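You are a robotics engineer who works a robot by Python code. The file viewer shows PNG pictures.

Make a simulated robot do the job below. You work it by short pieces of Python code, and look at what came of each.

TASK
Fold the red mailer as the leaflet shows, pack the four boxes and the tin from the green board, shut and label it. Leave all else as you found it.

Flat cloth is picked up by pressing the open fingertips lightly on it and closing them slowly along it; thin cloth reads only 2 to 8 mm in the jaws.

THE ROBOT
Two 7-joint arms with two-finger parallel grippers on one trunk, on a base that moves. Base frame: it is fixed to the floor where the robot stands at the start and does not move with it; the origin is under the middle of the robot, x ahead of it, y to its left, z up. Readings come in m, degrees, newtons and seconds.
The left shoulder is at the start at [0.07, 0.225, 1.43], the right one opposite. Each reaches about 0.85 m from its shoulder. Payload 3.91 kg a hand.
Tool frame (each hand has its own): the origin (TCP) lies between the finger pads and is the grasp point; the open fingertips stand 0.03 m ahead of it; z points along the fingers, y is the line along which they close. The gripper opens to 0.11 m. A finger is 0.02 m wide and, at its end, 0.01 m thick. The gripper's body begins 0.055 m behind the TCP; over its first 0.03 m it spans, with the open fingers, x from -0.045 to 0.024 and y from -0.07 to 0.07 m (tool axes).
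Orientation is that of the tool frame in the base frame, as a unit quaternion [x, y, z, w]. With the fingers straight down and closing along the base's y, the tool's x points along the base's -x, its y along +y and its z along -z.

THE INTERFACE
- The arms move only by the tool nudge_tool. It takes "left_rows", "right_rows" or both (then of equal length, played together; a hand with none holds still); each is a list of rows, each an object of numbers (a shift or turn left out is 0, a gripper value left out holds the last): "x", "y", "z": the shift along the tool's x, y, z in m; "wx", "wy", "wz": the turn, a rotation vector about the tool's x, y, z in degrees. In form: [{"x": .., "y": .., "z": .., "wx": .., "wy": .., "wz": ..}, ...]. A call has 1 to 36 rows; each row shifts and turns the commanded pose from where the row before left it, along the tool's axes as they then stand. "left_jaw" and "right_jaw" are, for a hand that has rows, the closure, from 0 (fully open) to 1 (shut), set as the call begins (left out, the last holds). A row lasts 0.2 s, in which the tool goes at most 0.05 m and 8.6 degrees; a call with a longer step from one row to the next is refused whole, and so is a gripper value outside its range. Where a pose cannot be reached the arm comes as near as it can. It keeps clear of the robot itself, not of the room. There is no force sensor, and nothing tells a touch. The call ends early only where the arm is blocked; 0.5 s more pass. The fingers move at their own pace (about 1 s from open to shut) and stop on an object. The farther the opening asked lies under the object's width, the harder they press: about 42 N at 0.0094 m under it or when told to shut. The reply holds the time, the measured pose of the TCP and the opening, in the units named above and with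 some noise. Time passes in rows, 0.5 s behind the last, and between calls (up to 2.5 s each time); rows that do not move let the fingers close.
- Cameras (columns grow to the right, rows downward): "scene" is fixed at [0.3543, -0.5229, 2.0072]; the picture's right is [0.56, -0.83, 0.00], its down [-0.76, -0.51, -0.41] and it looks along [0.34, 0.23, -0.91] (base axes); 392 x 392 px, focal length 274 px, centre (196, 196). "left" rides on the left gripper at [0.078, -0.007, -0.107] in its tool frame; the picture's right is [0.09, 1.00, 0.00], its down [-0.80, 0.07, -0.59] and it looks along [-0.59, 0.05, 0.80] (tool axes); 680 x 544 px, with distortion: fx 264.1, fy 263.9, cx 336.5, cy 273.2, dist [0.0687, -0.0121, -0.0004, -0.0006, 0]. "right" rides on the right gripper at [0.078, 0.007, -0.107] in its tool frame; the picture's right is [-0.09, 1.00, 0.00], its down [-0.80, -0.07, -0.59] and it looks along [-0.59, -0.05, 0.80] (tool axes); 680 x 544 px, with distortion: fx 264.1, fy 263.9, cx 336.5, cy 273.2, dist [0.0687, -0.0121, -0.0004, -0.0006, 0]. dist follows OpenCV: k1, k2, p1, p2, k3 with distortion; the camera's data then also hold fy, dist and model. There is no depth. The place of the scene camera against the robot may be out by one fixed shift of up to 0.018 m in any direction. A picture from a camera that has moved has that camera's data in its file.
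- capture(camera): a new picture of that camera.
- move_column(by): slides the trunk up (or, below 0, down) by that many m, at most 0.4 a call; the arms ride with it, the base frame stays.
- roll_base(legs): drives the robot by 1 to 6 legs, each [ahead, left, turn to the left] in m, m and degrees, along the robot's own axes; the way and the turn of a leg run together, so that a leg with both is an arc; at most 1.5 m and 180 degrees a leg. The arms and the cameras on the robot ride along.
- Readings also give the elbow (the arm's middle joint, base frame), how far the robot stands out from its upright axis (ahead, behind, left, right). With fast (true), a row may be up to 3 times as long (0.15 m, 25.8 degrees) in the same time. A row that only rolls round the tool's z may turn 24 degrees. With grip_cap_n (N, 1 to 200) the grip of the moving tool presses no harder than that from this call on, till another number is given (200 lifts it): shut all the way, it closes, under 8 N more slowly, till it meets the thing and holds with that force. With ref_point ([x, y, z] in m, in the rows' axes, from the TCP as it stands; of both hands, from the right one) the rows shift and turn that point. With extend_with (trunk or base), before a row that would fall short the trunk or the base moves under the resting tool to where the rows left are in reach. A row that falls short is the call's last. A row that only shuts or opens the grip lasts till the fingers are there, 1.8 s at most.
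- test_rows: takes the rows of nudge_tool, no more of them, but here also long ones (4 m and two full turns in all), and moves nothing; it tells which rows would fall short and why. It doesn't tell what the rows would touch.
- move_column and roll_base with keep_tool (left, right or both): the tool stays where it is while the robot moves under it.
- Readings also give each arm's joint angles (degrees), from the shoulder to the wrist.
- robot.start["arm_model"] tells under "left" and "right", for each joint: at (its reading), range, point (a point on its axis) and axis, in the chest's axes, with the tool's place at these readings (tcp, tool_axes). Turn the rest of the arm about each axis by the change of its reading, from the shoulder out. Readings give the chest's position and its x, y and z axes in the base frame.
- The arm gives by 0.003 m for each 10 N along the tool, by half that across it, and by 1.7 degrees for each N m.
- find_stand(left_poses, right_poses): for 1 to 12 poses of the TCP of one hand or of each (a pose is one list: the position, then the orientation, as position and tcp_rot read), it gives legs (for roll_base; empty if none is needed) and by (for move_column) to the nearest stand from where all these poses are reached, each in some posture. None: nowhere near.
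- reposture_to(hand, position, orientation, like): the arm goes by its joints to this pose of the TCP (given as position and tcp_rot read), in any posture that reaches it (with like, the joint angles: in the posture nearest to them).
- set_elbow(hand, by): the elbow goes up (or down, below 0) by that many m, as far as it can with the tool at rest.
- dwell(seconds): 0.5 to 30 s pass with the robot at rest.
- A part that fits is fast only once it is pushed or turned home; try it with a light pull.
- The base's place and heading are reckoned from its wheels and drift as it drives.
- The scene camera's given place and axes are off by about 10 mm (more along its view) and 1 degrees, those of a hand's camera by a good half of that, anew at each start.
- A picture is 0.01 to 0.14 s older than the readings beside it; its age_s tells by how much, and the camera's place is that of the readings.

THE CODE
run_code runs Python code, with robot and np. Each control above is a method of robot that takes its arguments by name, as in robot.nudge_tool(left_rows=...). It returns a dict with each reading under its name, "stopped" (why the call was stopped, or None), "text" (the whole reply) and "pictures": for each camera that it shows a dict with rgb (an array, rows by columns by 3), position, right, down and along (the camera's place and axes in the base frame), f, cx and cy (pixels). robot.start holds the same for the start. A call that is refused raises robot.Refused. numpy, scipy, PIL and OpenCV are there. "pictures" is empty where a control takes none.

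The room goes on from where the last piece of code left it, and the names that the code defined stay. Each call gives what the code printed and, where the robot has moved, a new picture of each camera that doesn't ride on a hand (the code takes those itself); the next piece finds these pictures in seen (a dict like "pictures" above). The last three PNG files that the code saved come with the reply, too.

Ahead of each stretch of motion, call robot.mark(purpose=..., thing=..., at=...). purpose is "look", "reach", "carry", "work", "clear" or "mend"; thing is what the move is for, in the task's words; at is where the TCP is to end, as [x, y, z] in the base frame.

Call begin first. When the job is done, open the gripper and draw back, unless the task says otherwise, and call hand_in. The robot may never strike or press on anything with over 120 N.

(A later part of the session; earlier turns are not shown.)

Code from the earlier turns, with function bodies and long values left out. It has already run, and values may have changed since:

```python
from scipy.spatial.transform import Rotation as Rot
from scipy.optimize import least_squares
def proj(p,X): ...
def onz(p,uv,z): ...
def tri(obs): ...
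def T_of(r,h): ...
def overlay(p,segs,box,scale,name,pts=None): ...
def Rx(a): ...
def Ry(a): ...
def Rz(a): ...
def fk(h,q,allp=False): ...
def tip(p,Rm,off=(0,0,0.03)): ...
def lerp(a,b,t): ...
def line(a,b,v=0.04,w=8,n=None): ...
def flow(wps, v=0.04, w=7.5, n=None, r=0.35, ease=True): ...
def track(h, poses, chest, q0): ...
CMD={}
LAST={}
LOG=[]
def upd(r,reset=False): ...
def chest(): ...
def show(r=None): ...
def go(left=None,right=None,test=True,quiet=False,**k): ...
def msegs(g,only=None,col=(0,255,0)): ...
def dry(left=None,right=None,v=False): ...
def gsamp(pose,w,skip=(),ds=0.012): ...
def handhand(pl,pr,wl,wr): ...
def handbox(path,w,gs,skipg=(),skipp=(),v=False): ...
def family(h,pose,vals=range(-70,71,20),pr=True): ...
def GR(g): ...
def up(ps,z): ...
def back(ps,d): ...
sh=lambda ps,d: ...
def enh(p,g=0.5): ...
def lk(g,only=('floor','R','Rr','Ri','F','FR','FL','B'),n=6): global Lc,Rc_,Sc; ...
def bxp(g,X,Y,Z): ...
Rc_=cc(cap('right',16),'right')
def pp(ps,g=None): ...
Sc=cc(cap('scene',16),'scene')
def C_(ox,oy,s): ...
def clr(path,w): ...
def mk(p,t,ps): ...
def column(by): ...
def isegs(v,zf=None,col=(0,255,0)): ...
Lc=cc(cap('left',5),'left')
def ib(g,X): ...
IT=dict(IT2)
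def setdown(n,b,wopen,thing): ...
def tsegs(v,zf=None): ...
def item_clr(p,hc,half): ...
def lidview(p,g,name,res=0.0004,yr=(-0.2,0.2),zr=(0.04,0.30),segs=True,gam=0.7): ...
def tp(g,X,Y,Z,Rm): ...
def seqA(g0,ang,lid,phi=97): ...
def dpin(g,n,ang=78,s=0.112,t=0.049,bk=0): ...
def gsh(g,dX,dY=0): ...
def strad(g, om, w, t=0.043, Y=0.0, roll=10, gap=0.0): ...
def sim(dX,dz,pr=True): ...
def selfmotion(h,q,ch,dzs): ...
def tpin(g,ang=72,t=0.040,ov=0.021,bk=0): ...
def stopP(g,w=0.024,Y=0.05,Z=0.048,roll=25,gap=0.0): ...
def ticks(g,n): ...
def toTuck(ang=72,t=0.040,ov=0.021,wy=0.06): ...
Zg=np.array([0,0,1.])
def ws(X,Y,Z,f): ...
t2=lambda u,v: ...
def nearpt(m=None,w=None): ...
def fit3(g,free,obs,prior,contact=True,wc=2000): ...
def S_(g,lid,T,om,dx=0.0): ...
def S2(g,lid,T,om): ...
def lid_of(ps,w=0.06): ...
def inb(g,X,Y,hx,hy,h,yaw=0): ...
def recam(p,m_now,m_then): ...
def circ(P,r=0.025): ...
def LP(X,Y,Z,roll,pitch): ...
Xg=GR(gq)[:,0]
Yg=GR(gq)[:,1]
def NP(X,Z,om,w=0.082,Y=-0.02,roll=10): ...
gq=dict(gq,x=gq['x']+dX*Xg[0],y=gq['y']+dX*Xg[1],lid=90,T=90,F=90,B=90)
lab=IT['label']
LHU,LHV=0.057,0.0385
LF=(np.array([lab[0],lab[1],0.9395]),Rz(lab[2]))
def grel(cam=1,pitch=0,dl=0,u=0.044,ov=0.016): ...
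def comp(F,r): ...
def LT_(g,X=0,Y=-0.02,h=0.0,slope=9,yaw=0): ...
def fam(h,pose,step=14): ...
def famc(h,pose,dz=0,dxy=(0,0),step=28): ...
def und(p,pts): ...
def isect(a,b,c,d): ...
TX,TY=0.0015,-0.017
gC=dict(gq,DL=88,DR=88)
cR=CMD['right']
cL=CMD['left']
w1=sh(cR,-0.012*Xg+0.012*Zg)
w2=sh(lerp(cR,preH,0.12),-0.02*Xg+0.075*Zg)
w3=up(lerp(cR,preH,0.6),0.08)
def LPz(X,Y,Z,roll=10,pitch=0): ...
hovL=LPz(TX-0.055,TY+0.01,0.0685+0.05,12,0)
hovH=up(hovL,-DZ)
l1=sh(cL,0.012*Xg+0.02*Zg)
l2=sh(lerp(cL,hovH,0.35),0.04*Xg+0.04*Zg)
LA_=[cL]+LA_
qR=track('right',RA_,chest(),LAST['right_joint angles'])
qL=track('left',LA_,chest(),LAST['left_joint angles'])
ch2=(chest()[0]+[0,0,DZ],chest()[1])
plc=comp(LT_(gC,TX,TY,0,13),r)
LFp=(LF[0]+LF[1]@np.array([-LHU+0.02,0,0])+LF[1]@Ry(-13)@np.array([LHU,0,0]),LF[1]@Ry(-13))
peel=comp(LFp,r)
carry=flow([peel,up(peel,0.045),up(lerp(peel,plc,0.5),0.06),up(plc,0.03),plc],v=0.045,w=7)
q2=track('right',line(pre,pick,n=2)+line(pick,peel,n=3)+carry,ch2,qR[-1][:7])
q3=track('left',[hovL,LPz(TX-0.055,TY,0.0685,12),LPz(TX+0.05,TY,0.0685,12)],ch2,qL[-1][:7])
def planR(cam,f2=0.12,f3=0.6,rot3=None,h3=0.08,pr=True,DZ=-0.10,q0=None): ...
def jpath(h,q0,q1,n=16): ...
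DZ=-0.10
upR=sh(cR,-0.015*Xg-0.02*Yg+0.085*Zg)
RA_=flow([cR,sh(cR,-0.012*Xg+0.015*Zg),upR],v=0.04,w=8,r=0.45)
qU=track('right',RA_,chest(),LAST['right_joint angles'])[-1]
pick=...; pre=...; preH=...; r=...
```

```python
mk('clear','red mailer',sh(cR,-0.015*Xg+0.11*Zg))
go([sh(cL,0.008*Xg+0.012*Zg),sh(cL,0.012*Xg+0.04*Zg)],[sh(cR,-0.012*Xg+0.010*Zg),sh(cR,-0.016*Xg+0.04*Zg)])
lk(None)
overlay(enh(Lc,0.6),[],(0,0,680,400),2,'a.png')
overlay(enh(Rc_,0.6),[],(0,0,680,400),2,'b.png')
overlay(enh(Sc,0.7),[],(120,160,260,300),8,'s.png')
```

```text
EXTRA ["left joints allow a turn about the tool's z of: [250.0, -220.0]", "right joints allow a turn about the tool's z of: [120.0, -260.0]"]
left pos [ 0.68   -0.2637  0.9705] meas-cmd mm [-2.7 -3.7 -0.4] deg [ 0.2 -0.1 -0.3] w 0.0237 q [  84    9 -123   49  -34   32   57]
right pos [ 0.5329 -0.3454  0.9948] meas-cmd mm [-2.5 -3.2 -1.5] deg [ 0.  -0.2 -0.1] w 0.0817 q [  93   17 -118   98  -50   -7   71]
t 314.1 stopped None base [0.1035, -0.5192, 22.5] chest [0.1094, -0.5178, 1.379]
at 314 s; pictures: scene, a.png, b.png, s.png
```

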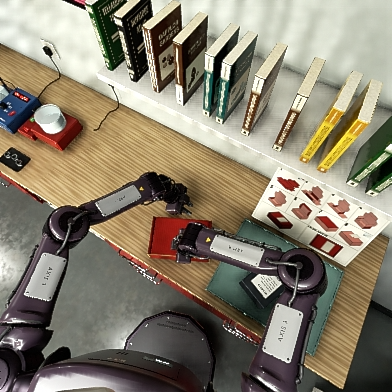

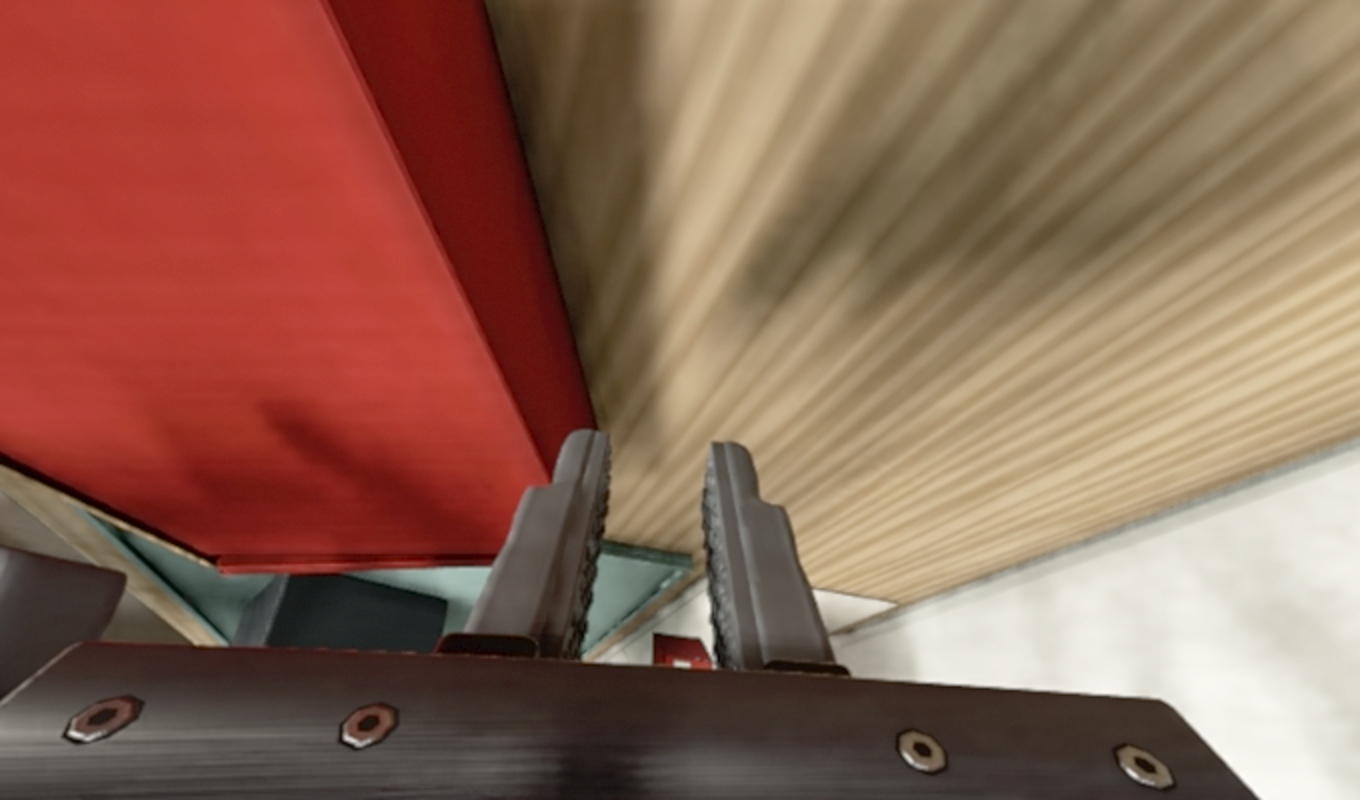

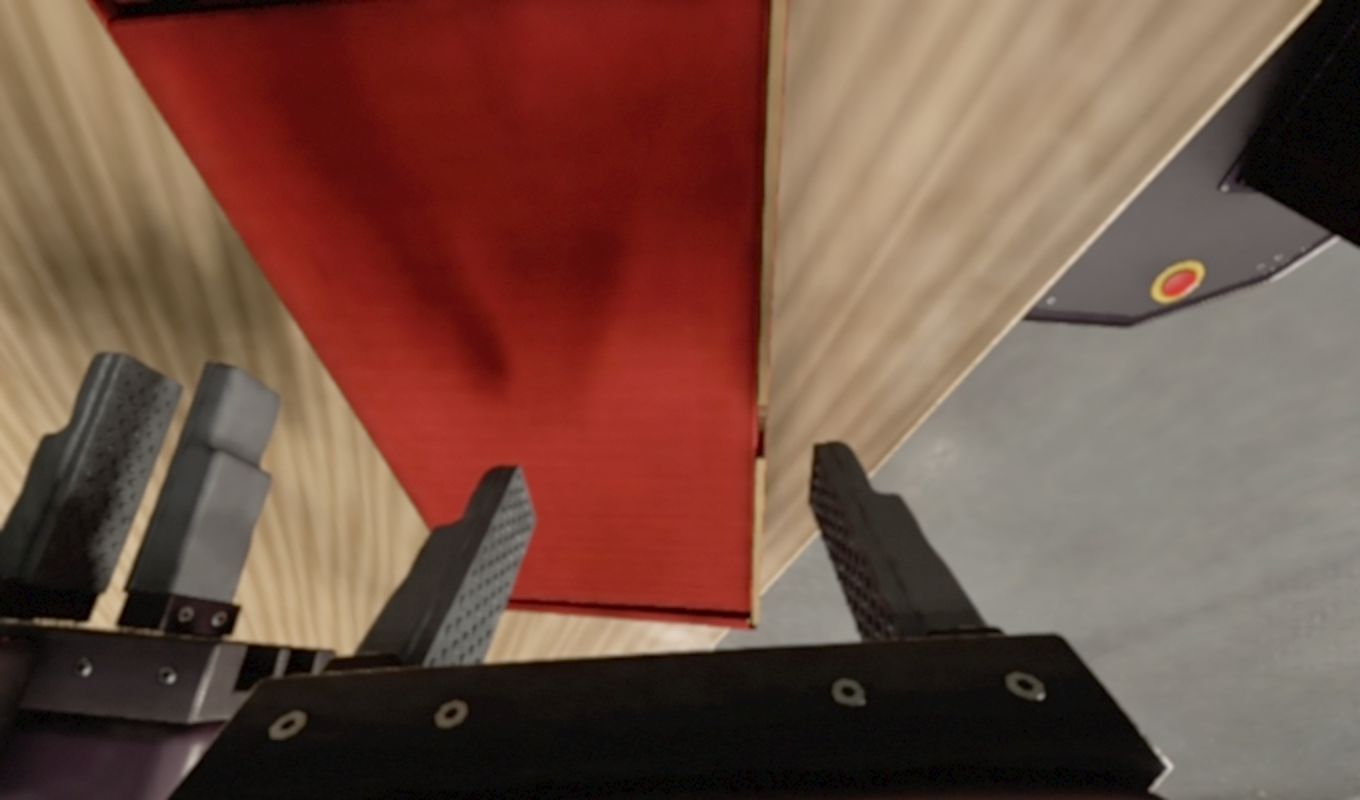

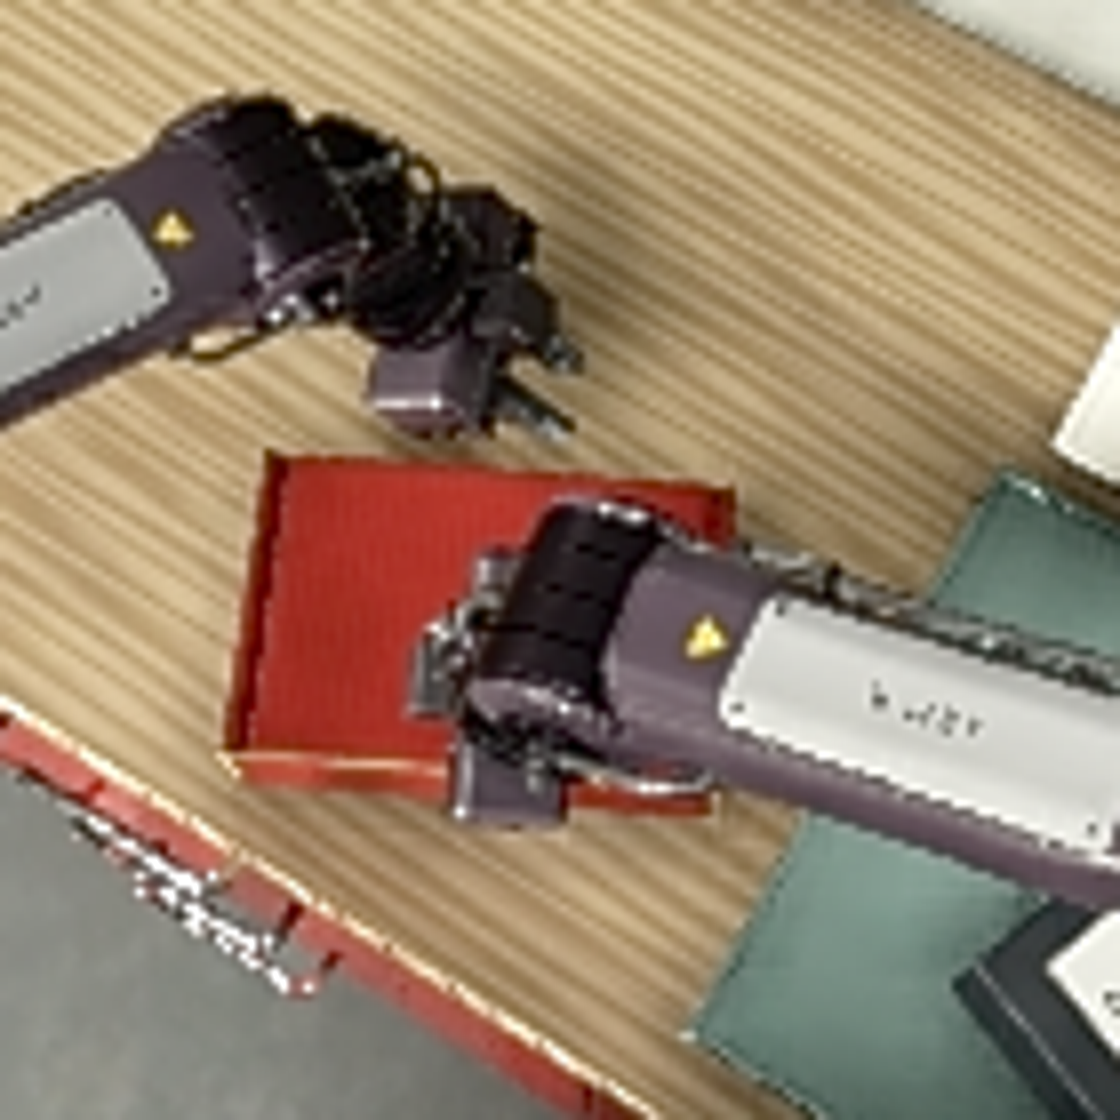

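```python
DZ=-0.12
cR=CMD['right']; cL=CMD['left']
upR=sh(cR,-0.035*Yg+0.07*Zg); upL=sh(cL,-0.03*Xg+0.02*Yg+0.135*Zg)
RA_=line(cR,upR,n=3); LA_=line(cL,upL,n=3)
qU=track('right',RA_,chest(),LAST['right_joint angles'])[-1]; print(qU.round(0))
r=grel(-1,pitch=0,ov=0.014); pick=comp(LF,r); pre=back(pick,0.05); preH=up(pre,-DZ)
ch2=(chest()[0]+[0,0,DZ],chest()[1])
plc=comp(LT_(gC,TX,TY,0,13),r); peel=comp(LFp,r)
carry=flow([peel,up(peel,0.045),up(lerp(peel,plc,0.5),0.06),up(plc,0.03),plc],v=0.045,w=7)
for q1 in family('right',preH,(-60,-45,-30,-15),False):
    J=jpath('right',qU,q1)
    low=min(gsamp(p_,0.03)[0][:,2].min() for p_ in J)
    print(q1.round(0),'dq',np.abs(q1-qU[:7]).max().round(0),'lowest',round(low,3),end=' '); clr(J,0.03)
    q2=track('right',line(pre,pick,n=2)+line(pick,peel,n=3)+carry,ch2,q1); print('    ->',q2[-1].round(0),'min',q2.min(0).round(0),'step',np.abs(np.diff(q2[:,:7],axis=0)).max(0).round(0))
    cp_,cR_=chest(); print('    elbow',[(fk('right',qU[:7]*(1-f)+q1*f,True)[2][3]@cR_.T+cp_).round(2).tolist() for f in (0,0.5,1)])
handbox(J,0.03,gC); handhand(LA_,RA_,0.024,0.082); handhand([upL],J,0.0,0.03); dry(LA_,RA_)
print(pp(up(upL,DZ),gC))
print({k:v for k,v in LAST.items() if 'stand' in k or 'ahead' in k or 'extent' in k or 'elbow' in k or 'column' in k})
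```

```text
[ 102.   25. -115.  104.  -55.   -1.   71.    0.]
[-30.  53.  24.  76. -60.  62.  99.] dq 139.0 lowest 0.988 obst (np.float64(0.049), 14, 'body')
    -> [ 59.  21. -71.  38. -67.  68.  81.   0.] min [-27.  21. -71.  38. -69.  47.  81.   0.] step [10.  9. 16. 16.  3. 10.  6.]
    elbow [[0.55, -0.7, 1.43], [0.47, -0.81, 1.19], [0.28, -0.96, 1.22]]
[-36.  56.  22.  79. -45.  66. 110.] dq 138.0 lowest 0.983 obst (np.float64(0.043), 13, 'body')
    -> [ 58.  25. -73.  45. -56.  68.  90.   0.] min [-33.  25. -73.  45. -58.  51.  90.   0.] step [12.  9. 12. 13.  4.  8.  4.]
    elbow [[0.55, -0.7, 1.43], [0.46, -0.82, 1.19], [0.28, -0.97, 1.24]]
[-41.  59.  20.  82. -30.  68. 120.] dq 143.0 lowest 0.978 obst (np.float64(0.038), 13, 'body')
    -> [ 58.  27. -75.  48. -49.  68.  97.   0.] min [-38.  27. -75.  48. -50.  53.  97.   0.] step [14.  9. 14. 12.  5.  7.  4.]
    elbow [[0.55, -0.7, 1.43], [0.45, -0.83, 1.18], [0.28, -0.97, 1.25]]
[-45.  62.  17.  83. -15.  69. 130.] dq 147.0 lowest 0.974 obst (np.float64(0.035), 13, 'body')
    -> [ 58.  28. -77.  50. -44.  69. 101.   0.] min [-43.  28. -77.  50. -45.  55. 101.   0.] step [17.  9. 15. 12.  8.  6.  4.]
    elbow [[0.55, -0.7, 1.43], [0.44, -0.84, 1.18], [0.28, -0.98, 1.27]]
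box (0.094, 9, 'body', 'R') table (0.114, 13, 'body')
hands (np.float64(0.047), 2, 'body', 'body')
hands (np.float64(0.046), 4, 'body', 'body')
every row is in reach
left 3 end [ 101.   22. -117.   73.  -43.   30.   62.    0.] min [  90.   14. -121.   58.  -43.   29.   59.    0.] max [ 101.   22. -117.   73.  -37.   31.   62.    0.]
right 3 end [ 102.   25. -115.  104.  -55.   -1.   71.    0.] min [  96.   20. -117.   99.  -55.   -5.   71.    0.] max [ 102.   25. -115.  104.  -52.   -1.   71.    0.]
tcp [0.088 0.007 0.123] tip [ 0.088 -0.007  0.097] z [-0.   -0.47 -0.88] x [ 0.1   0.88 -0.47] y [ 0.99 -0.09  0.05]
{'left_elbow': [0.3429, -0.1472, 1.3391], 'right_elbow': [0.5489, -0.6601, 1.3876], 'stands out': [0.685, 0.265, 0.335, 0.369]}
at 314 s; pictures: scene
```

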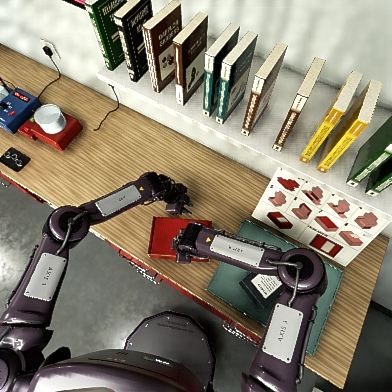

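```python
mk('reach','label',pick)
go(LA_,RA_,left_jaw=1.0,right_jaw=1-0.032/0.11,quiet=True)
qv=Rot.from_matrix(preH[1]).as_quat()
rr=robot.reposture_to(hand='right',position=[float(v) for v in preH[0]],orientation=[float(v) for v in qv],like=[-36,56,22,79,-45,66,110])
upd(rr); LOG.append(rr['text']); CMD['right']=preH; show(rr)
lk(None); RV,LV,SV=Rc_,Lc,Sc
lsg=isegs(IT['label'],0.939,(0,255,0))+isegs(IT['disp'],0.867,(0,255,255))
overlay(enh(Lc,0.6),msegs(gC,('lid','Lr','Rr')),(0,0,680,400),2,'a.png')
overlay(enh(Rc_,0.7),lsg,(0,0,680,400),2,'b.png')
overlay(enh(Sc,0.7),lsg,(130,200,330,350),6,'s.png')
```

```text
EXTRA ["left joints allow a turn about the tool's z of: [260.0, -130.0]", "right joints allow a turn about the tool's z of: [110.0, -260.0]"]
left pos [ 0.6434 -0.2625  1.1055] meas-cmd mm [-3.4 -5.6 -0.4] deg [ 0.2  0.1 -0.3] w 0.0 q [ 100   23 -115   74  -46   28   61]
right pos [ 0.6335 -0.7846  1.0596] meas-cmd mm [-0.3  0.2  0.1] deg [-0.1 -0.1  0. ] w 0.0319 q [-36  55  23  79 -48  65 108]
t 321.3 stopped None base [0.1035, -0.5192, 22.5] chest [0.1084, -0.5207, 1.3787]
at 321 s; pictures: scene, a.png, b.png, s.png
```

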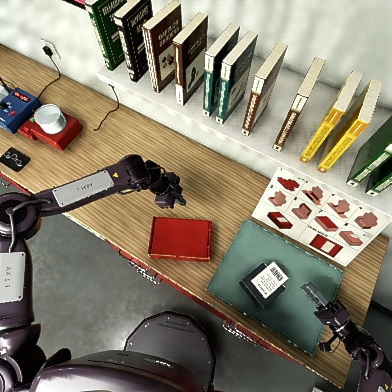

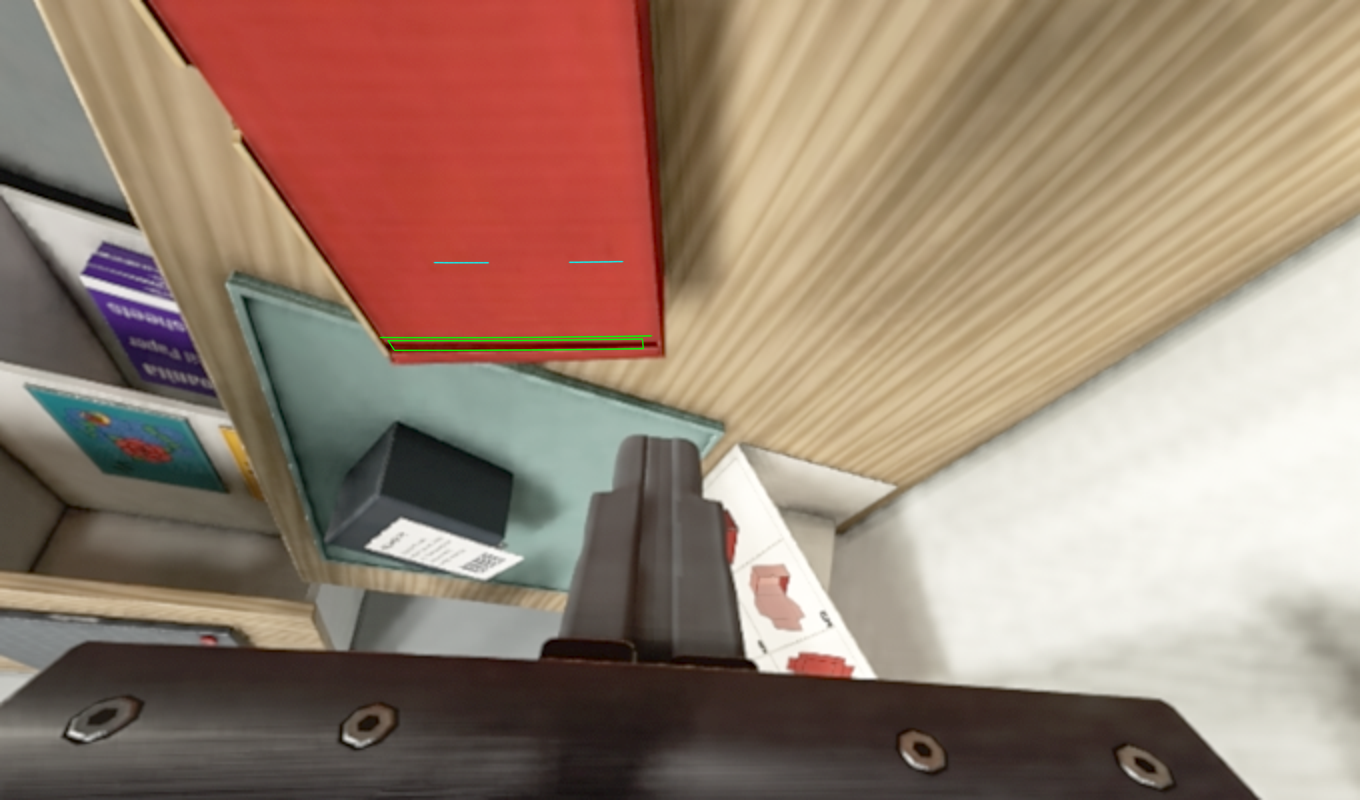

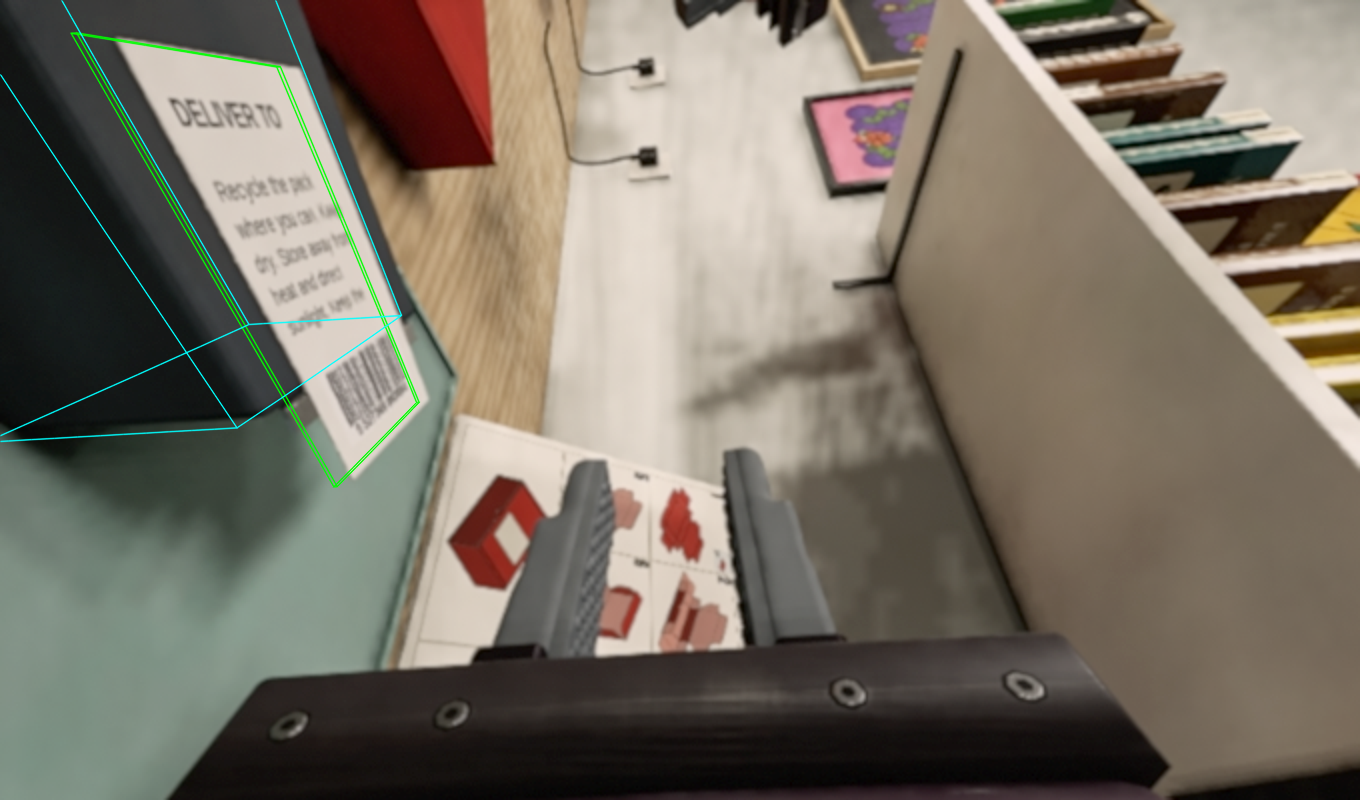

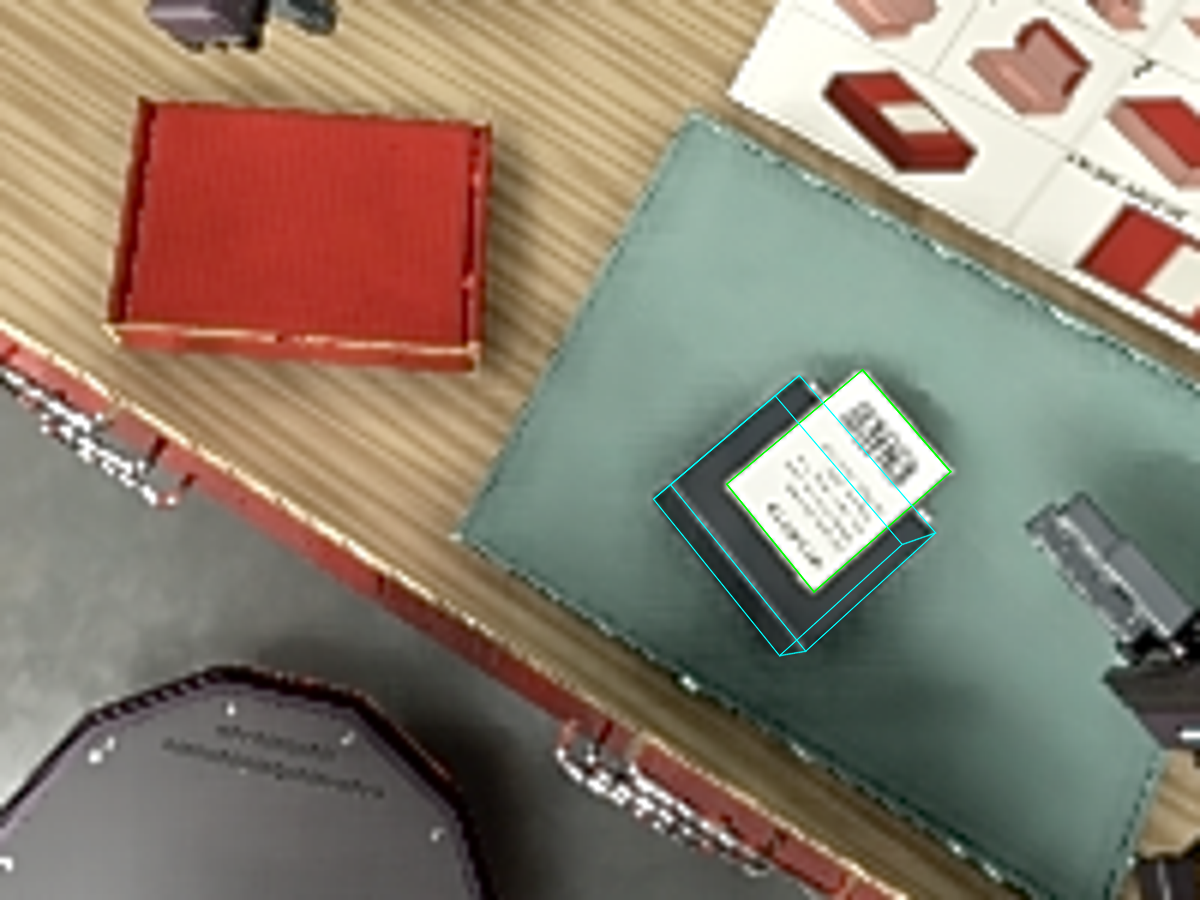

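```python
overlay(enh(RV,0.8),[],(40,0,240,260),4.6,'b.png')
overlay(enh(LV,0.7),[],(155,200,275,300),10,'a.png')
rp=[t2(*q) for q in ((117,38),(300,68),(429,401),(354,478))]   # (-u,-v),(-u,+v),(+u,+v),(+u,-v)
lp=[t2(*q) for q in ((365,549),(403,517),(524,558),(486,580))]
sg_=[(-1,-1),(-1,1),(1,1),(1,-1)]
for i in range(4):
    X,res=tri([(RV,np.array(rp[i])),(LV,np.array(lp[i]))]); print(X.round(4),((X-LF[0])@LF[1]).round(4),res)
def lc(v,su,sv): return np.array(v[:3])+Rz(v[3])@Ry(v[6])@np.array([su*v[4],sv*v[5],0])
def fitlab(cams,wS=1):
    def f(v):
        r_=[]
        for p_,pts,w_ in cams:
            for (su,sv),q in zip(sg_,pts): r_+=list(w_*(proj(p_,lc(v,su,sv))[0]-q))
        return np.r_[r_,(v[4]-0.057)/0.0005,(v[5]-0.038)/0.0005,v[6]/1.0]
    s=least_squares(f,[*LF[0],lab[2],0.057,0.038,0],x_scale='jac'); print(s.x.round(4),((s.x[:3]-LF[0])@LF[1]).round(4),s.fun.round(1)); return s.x
vR=fitlab([(RV,rp,1)]); vRL=fitlab([(RV,rp,1),(LV,lp,1)])
```

```text
[ 0.5603 -0.688   0.9465] [-0.0569 -0.0366  0.007 ] [array([-2.3, -3.2]), array([0.6, 0.2])]
[ 0.5854 -0.6128  0.9442] [-0.0573  0.0427  0.0047] [array([-1. , -1.6]), array([0.5, 0.2])]
[ 0.6916 -0.6527  0.9439] [0.0561 0.0392 0.0044] [array([-1.4, -0.9]), array([0.4, 0.6])]
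[ 0.6683 -0.7222  0.9445] [ 0.0564 -0.0341  0.005 ] [array([0.1, 0. ]), array([-0., -0.])]
[  0.6283  -0.6667   0.9434 -18.9146   0.0571   0.0379   0.339 ] [0.0007 0.0055 0.0039] [ 0.1 -0.3 -0.2  0.5  0.  -0.8  0.1  0.5  0.2 -0.2  0.3]
[  0.6272  -0.6686   0.9448 -18.7651   0.0566   0.0377   0.5104] [0.0003 0.0033 0.0053] [-0.2 -0.6  0.  -0.   0.1 -0.9  0.   0.8  1.6 -0.7  0.5  1.3  1.3  0.6  0.2 -0.  -0.8 -0.6  0.5]
at 321 s; pictures: b.png, a.png
```

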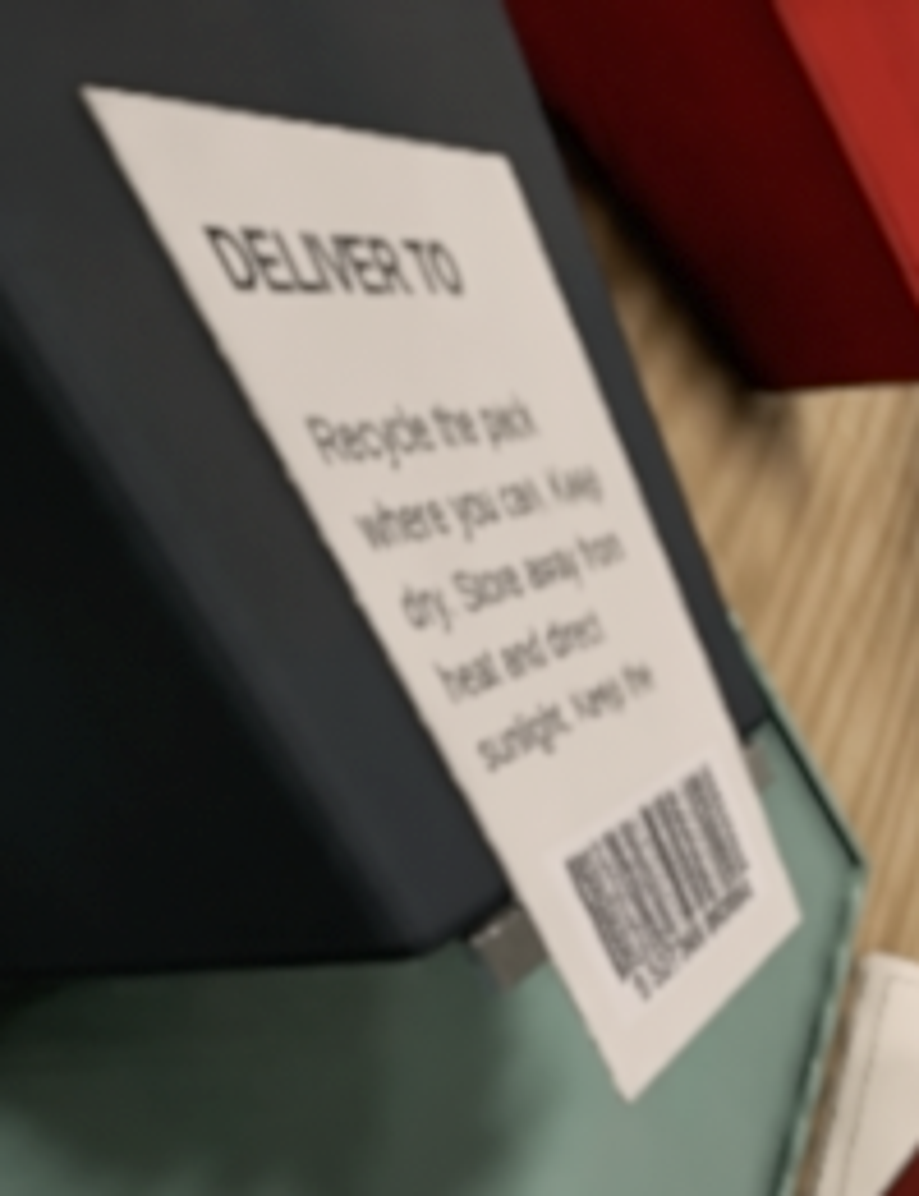

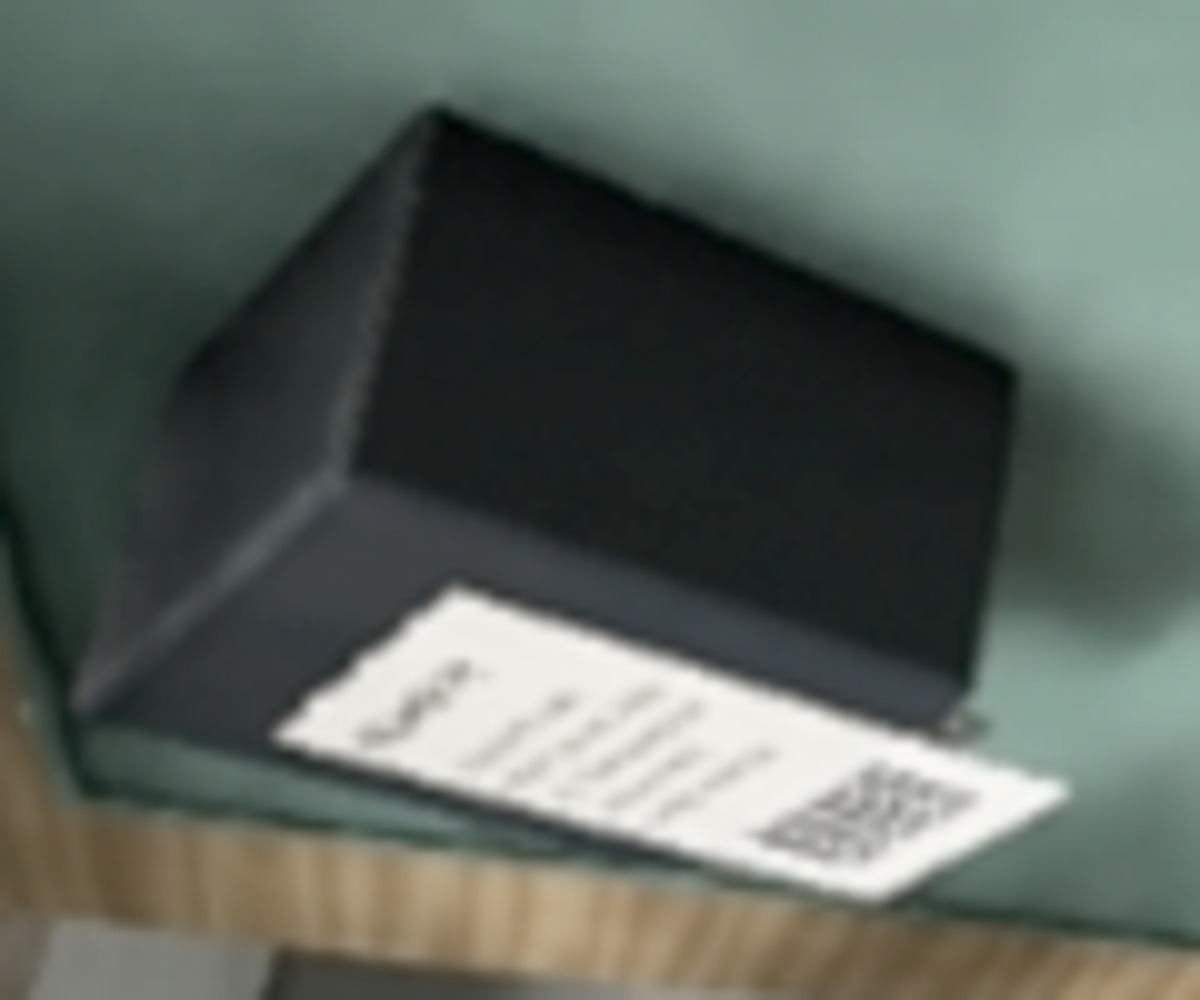

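```python
LF=(np.array([0.6279,-0.6675,0.9440]),Rz(-18.85)); LHV=0.038
c46=C_(40,0,4.6)
for z in (0.9434,0.941):
    X=onz(RV,np.array([c46(*q) for q in ((472,940),(505,988),(548,957),(775,780),(760,738),(430,940))]),z); print(((X-LF[0])@LF[1]).round(4).tolist())
```

```text
[[0.0246, -0.0504, -0.0006], [0.0318, -0.0495, -0.0006], [0.0321, -0.0385, -0.0006], [0.0322, 0.0484, -0.0006], [0.0244, 0.0489, -0.0006], [0.0218, -0.057, -0.0006]]
[[0.0257, -0.0473, -0.003], [0.0331, -0.0464, -0.003], [0.0333, -0.0352, -0.003], [0.0334, 0.0534, -0.003], [0.0255, 0.0539, -0.003], [0.0229, -0.054, -0.003]]
at 321 s; pictures: none, as the robot has not moved
```

```python
r=grel(-1,pitch=0,u=0.0485,ov=0.015); pick=comp(LF,r)
mk('reach','label',pick)
column(-0.115)
lk(None); RW,LW=Rc_,Lc
def lsegs(F,col=(0,255,0)):
    c=[F[0]+F[1]@np.array([su*LHU,sv*LHV,0]) for su,sv in sg_]; return [(c[i],c[(i+1)%4],col) for i in range(4)]
overlay(enh(Lc,0.6),msegs(gC,('lid','Lr','Rr')),(0,0,680,400),2,'a.png')
overlay(enh(Rc_,0.7),lsegs(LF),(230,40,450,330),4,'b.png')
m=T_of(LAST,'right'); print(((m[0]+0.03*m[1][:,2]-LF[0])@LF[1]).round(4),(LF[1].T@m[1]).round(3))
```

```text
left pos [ 0.643  -0.2623  0.9908] meas-cmd mm [-3.8 -5.4 -0.1] deg [ 0.2  0.1 -0.3] w 0.0 q [ 100   23 -115   74  -45   28   61]
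right pos [ 0.6332 -0.7842  0.9449] meas-cmd mm [-0.6  0.6  0.4] deg [-0.1 -0.1  0. ] w 0.0319 q [-36  56  23  80 -47  65 108]
t 323.2 stopped None base [0.1035, -0.5192, 22.5] chest [0.108, -0.521, 1.2635]
[ 0.0427 -0.0787  0.0009] [[-1.    -0.002 -0.001]
 [-0.001  0.001  1.   ]
 [-0.002  1.    -0.001]]
at 323 s; pictures: scene, s.png, a.png, b.png
```

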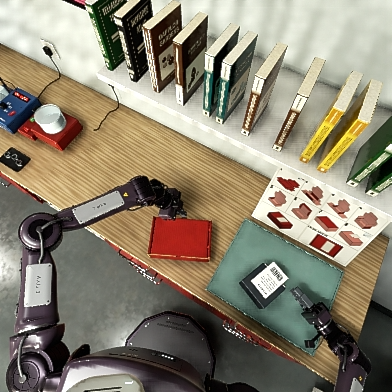

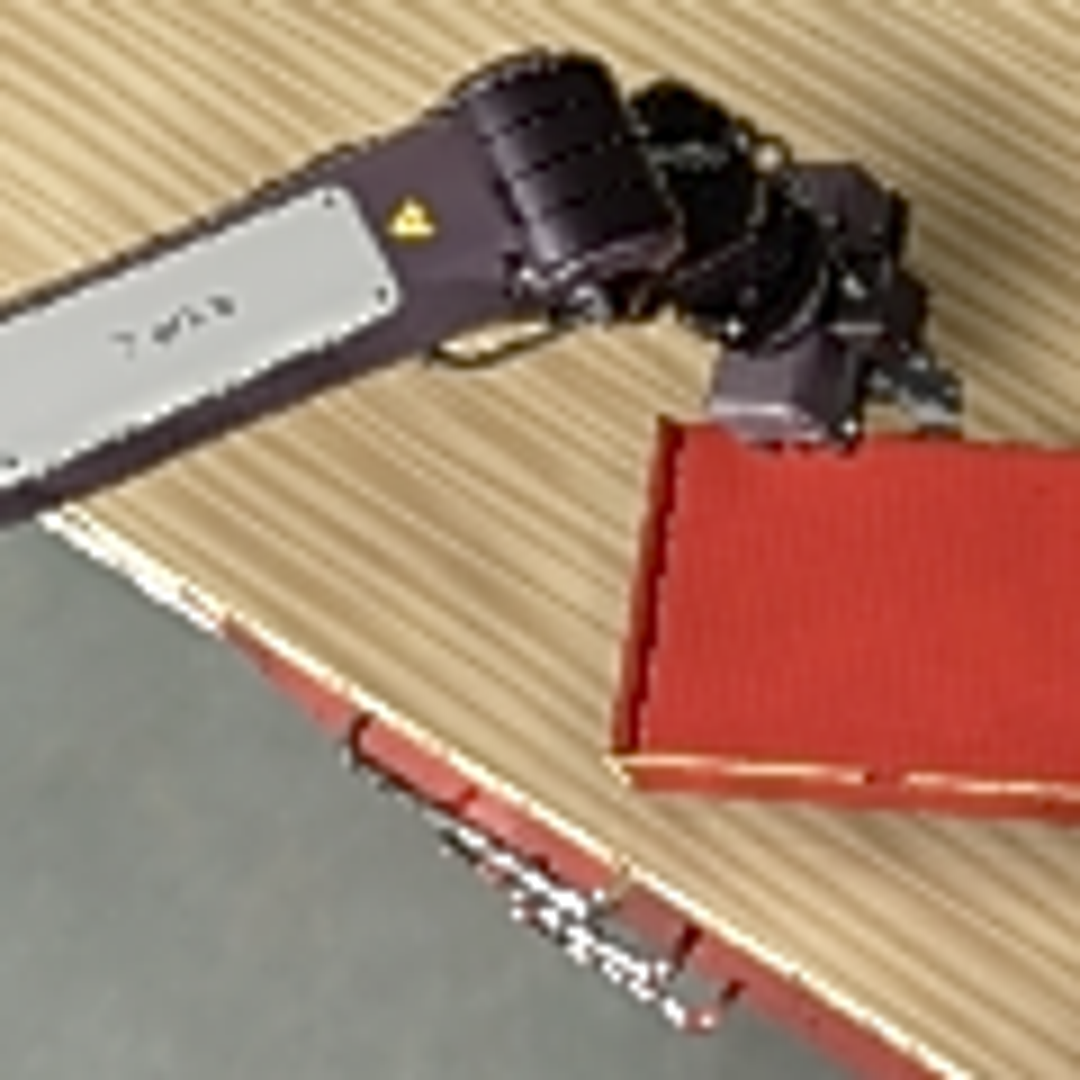

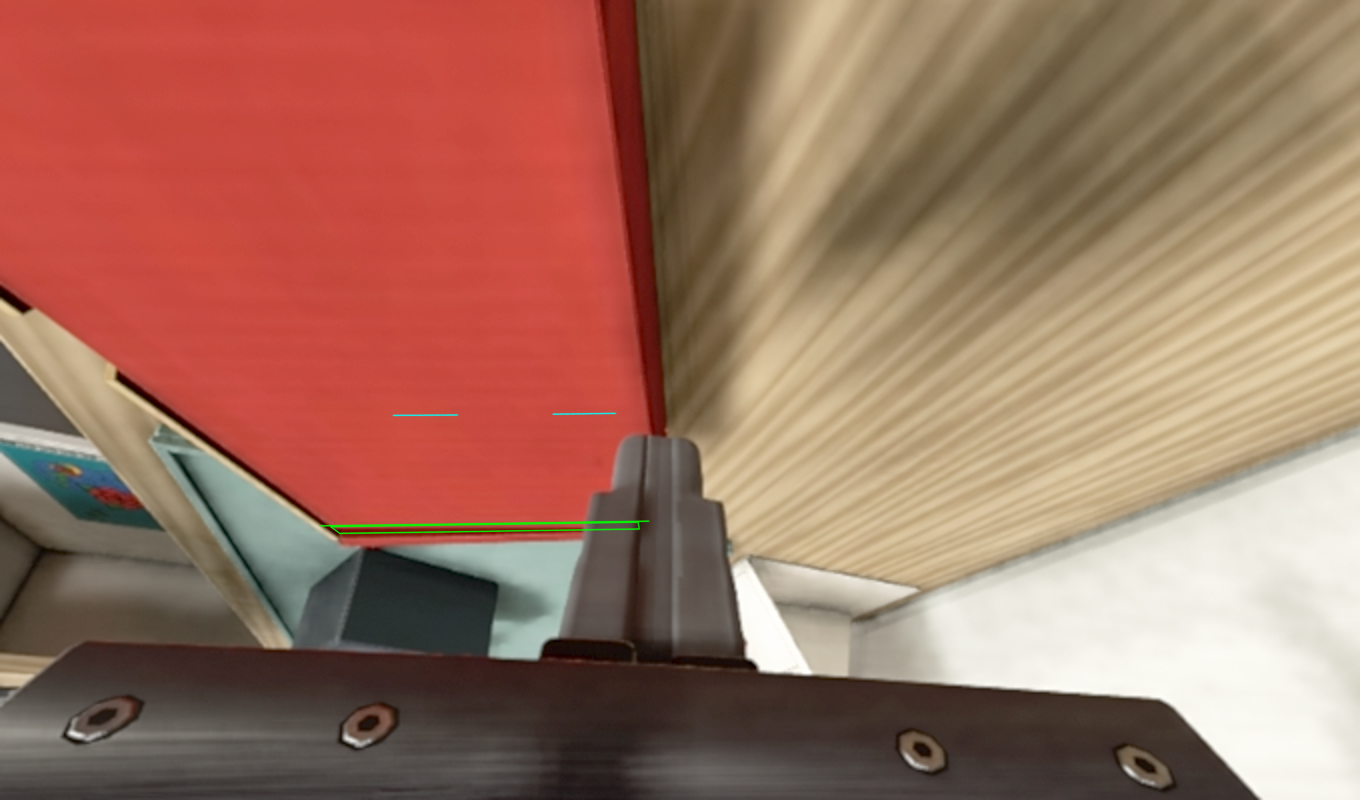

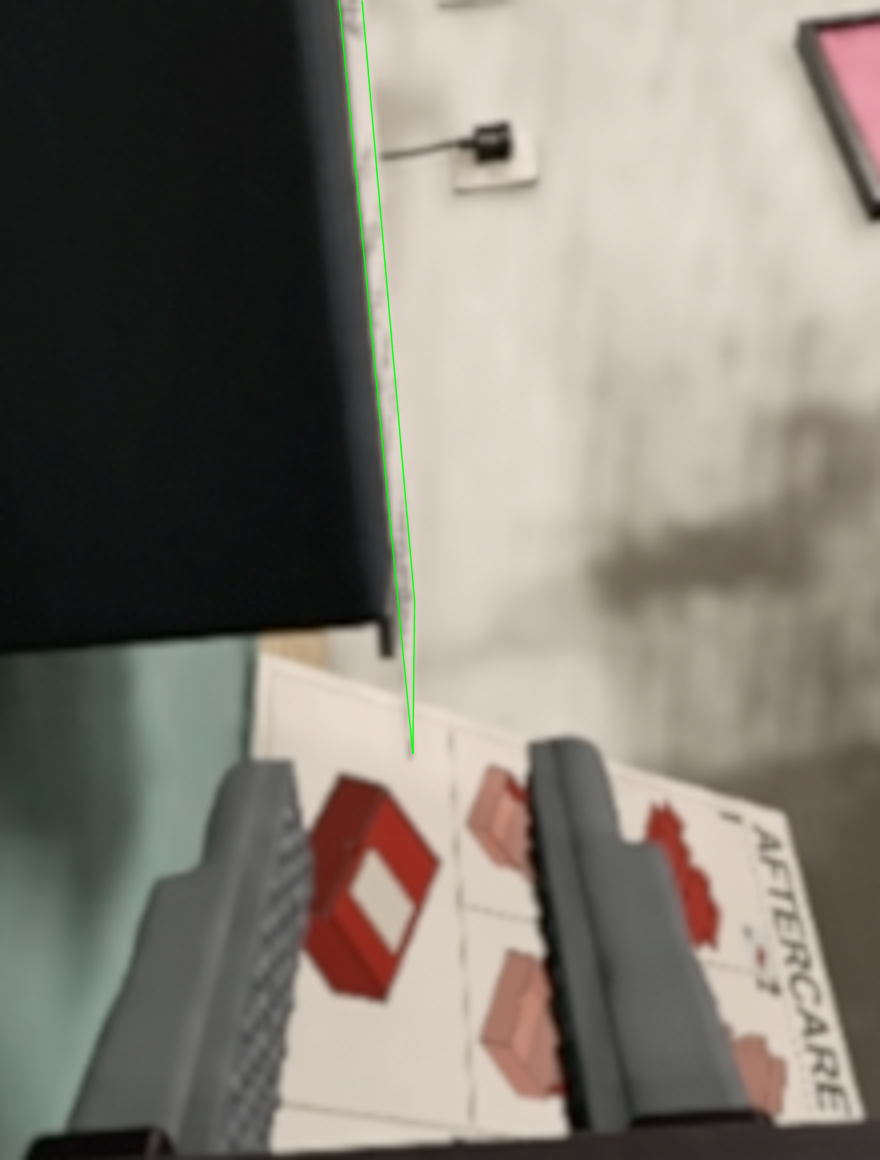

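```python
hovL=LPz(TX-0.055,TY+0.025,0.0685+0.065,12,0)
cR=CMD['right']; cL=CMD['left']
LA_=flow([cL,up(lerp(cL,hovL,0.5),0.005),hovL],v=0.04,w=7); n=len(LA_)
pk=sh(pick,[0.0005,-0.0005,-0.0003])
RA_=flow([cR,back(pk,0.035),pk],v=0.03,w=7,n=n)
handbox(LA_,0.0,gC); dry(LA_,RA_); print(n,len(RA_))
go(LA_,RA_)
lk(None); LH=Lc
overlay(enh(Lc,0.6),msegs(gC,('lid','Lr','Rr')),(0,0,680,400),2,'a.png')
overlay(enh(Rc_,0.7),lsegs(LF),(230,40,450,330),4,'b.png')
overlay(enh(Sc,0.7),[],(230,240,330,340),10,'s.png')
m=T_of(LAST,'right'); print(((m[0]+0.03*m[1][:,2]-LF[0])@LF[1]).round(4))
```

```text
box (0.037, 0, 'tip', 'B') table (0.13, 0, 'fin')
every row is in reach
left 5 end [ 110.   26. -111.  104.  -62.   16.   86.    0.] min [ 102.   24. -115.   78.  -62.   16.   64.    0.] max [ 110.   27. -111.  104.  -48.   26.   86.    0.]
right 5 end [-26.  53.  17.  82. -45.  57. 112.   0.] min [-33.  53.  17.  79. -46.  57. 109.   0.] max [-26.  55.  21.  82. -45.  64. 112.   0.]
5 5
EXTRA ["left joints allow a turn about the tool's z of: [280.0, -90.0]", "right joints allow a turn about the tool's z of: [80.0, -350.0]"]
left pos [ 0.5161 -0.3211  1.0241] meas-cmd mm [-2.6 -2.6 -1.2] deg [ 0.2 -0.3 -0.4] w 0.0 q [ 109   26 -110  105  -62   14   86]
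right pos [ 0.6579 -0.7348  0.9428] meas-cmd mm [ 0.7 -1.  -0.9] deg [-0.1 -0.1  0. ] w 0.0319 q [-26  53  17  82 -45  57 111]
t 325.2 stopped None base [0.1035, -0.5192, 22.5] chest [0.107, -0.52, 1.2665]
[ 0.0501 -0.024  -0.0012]
at 325 s; pictures: scene, a.png, b.png, s.png
```

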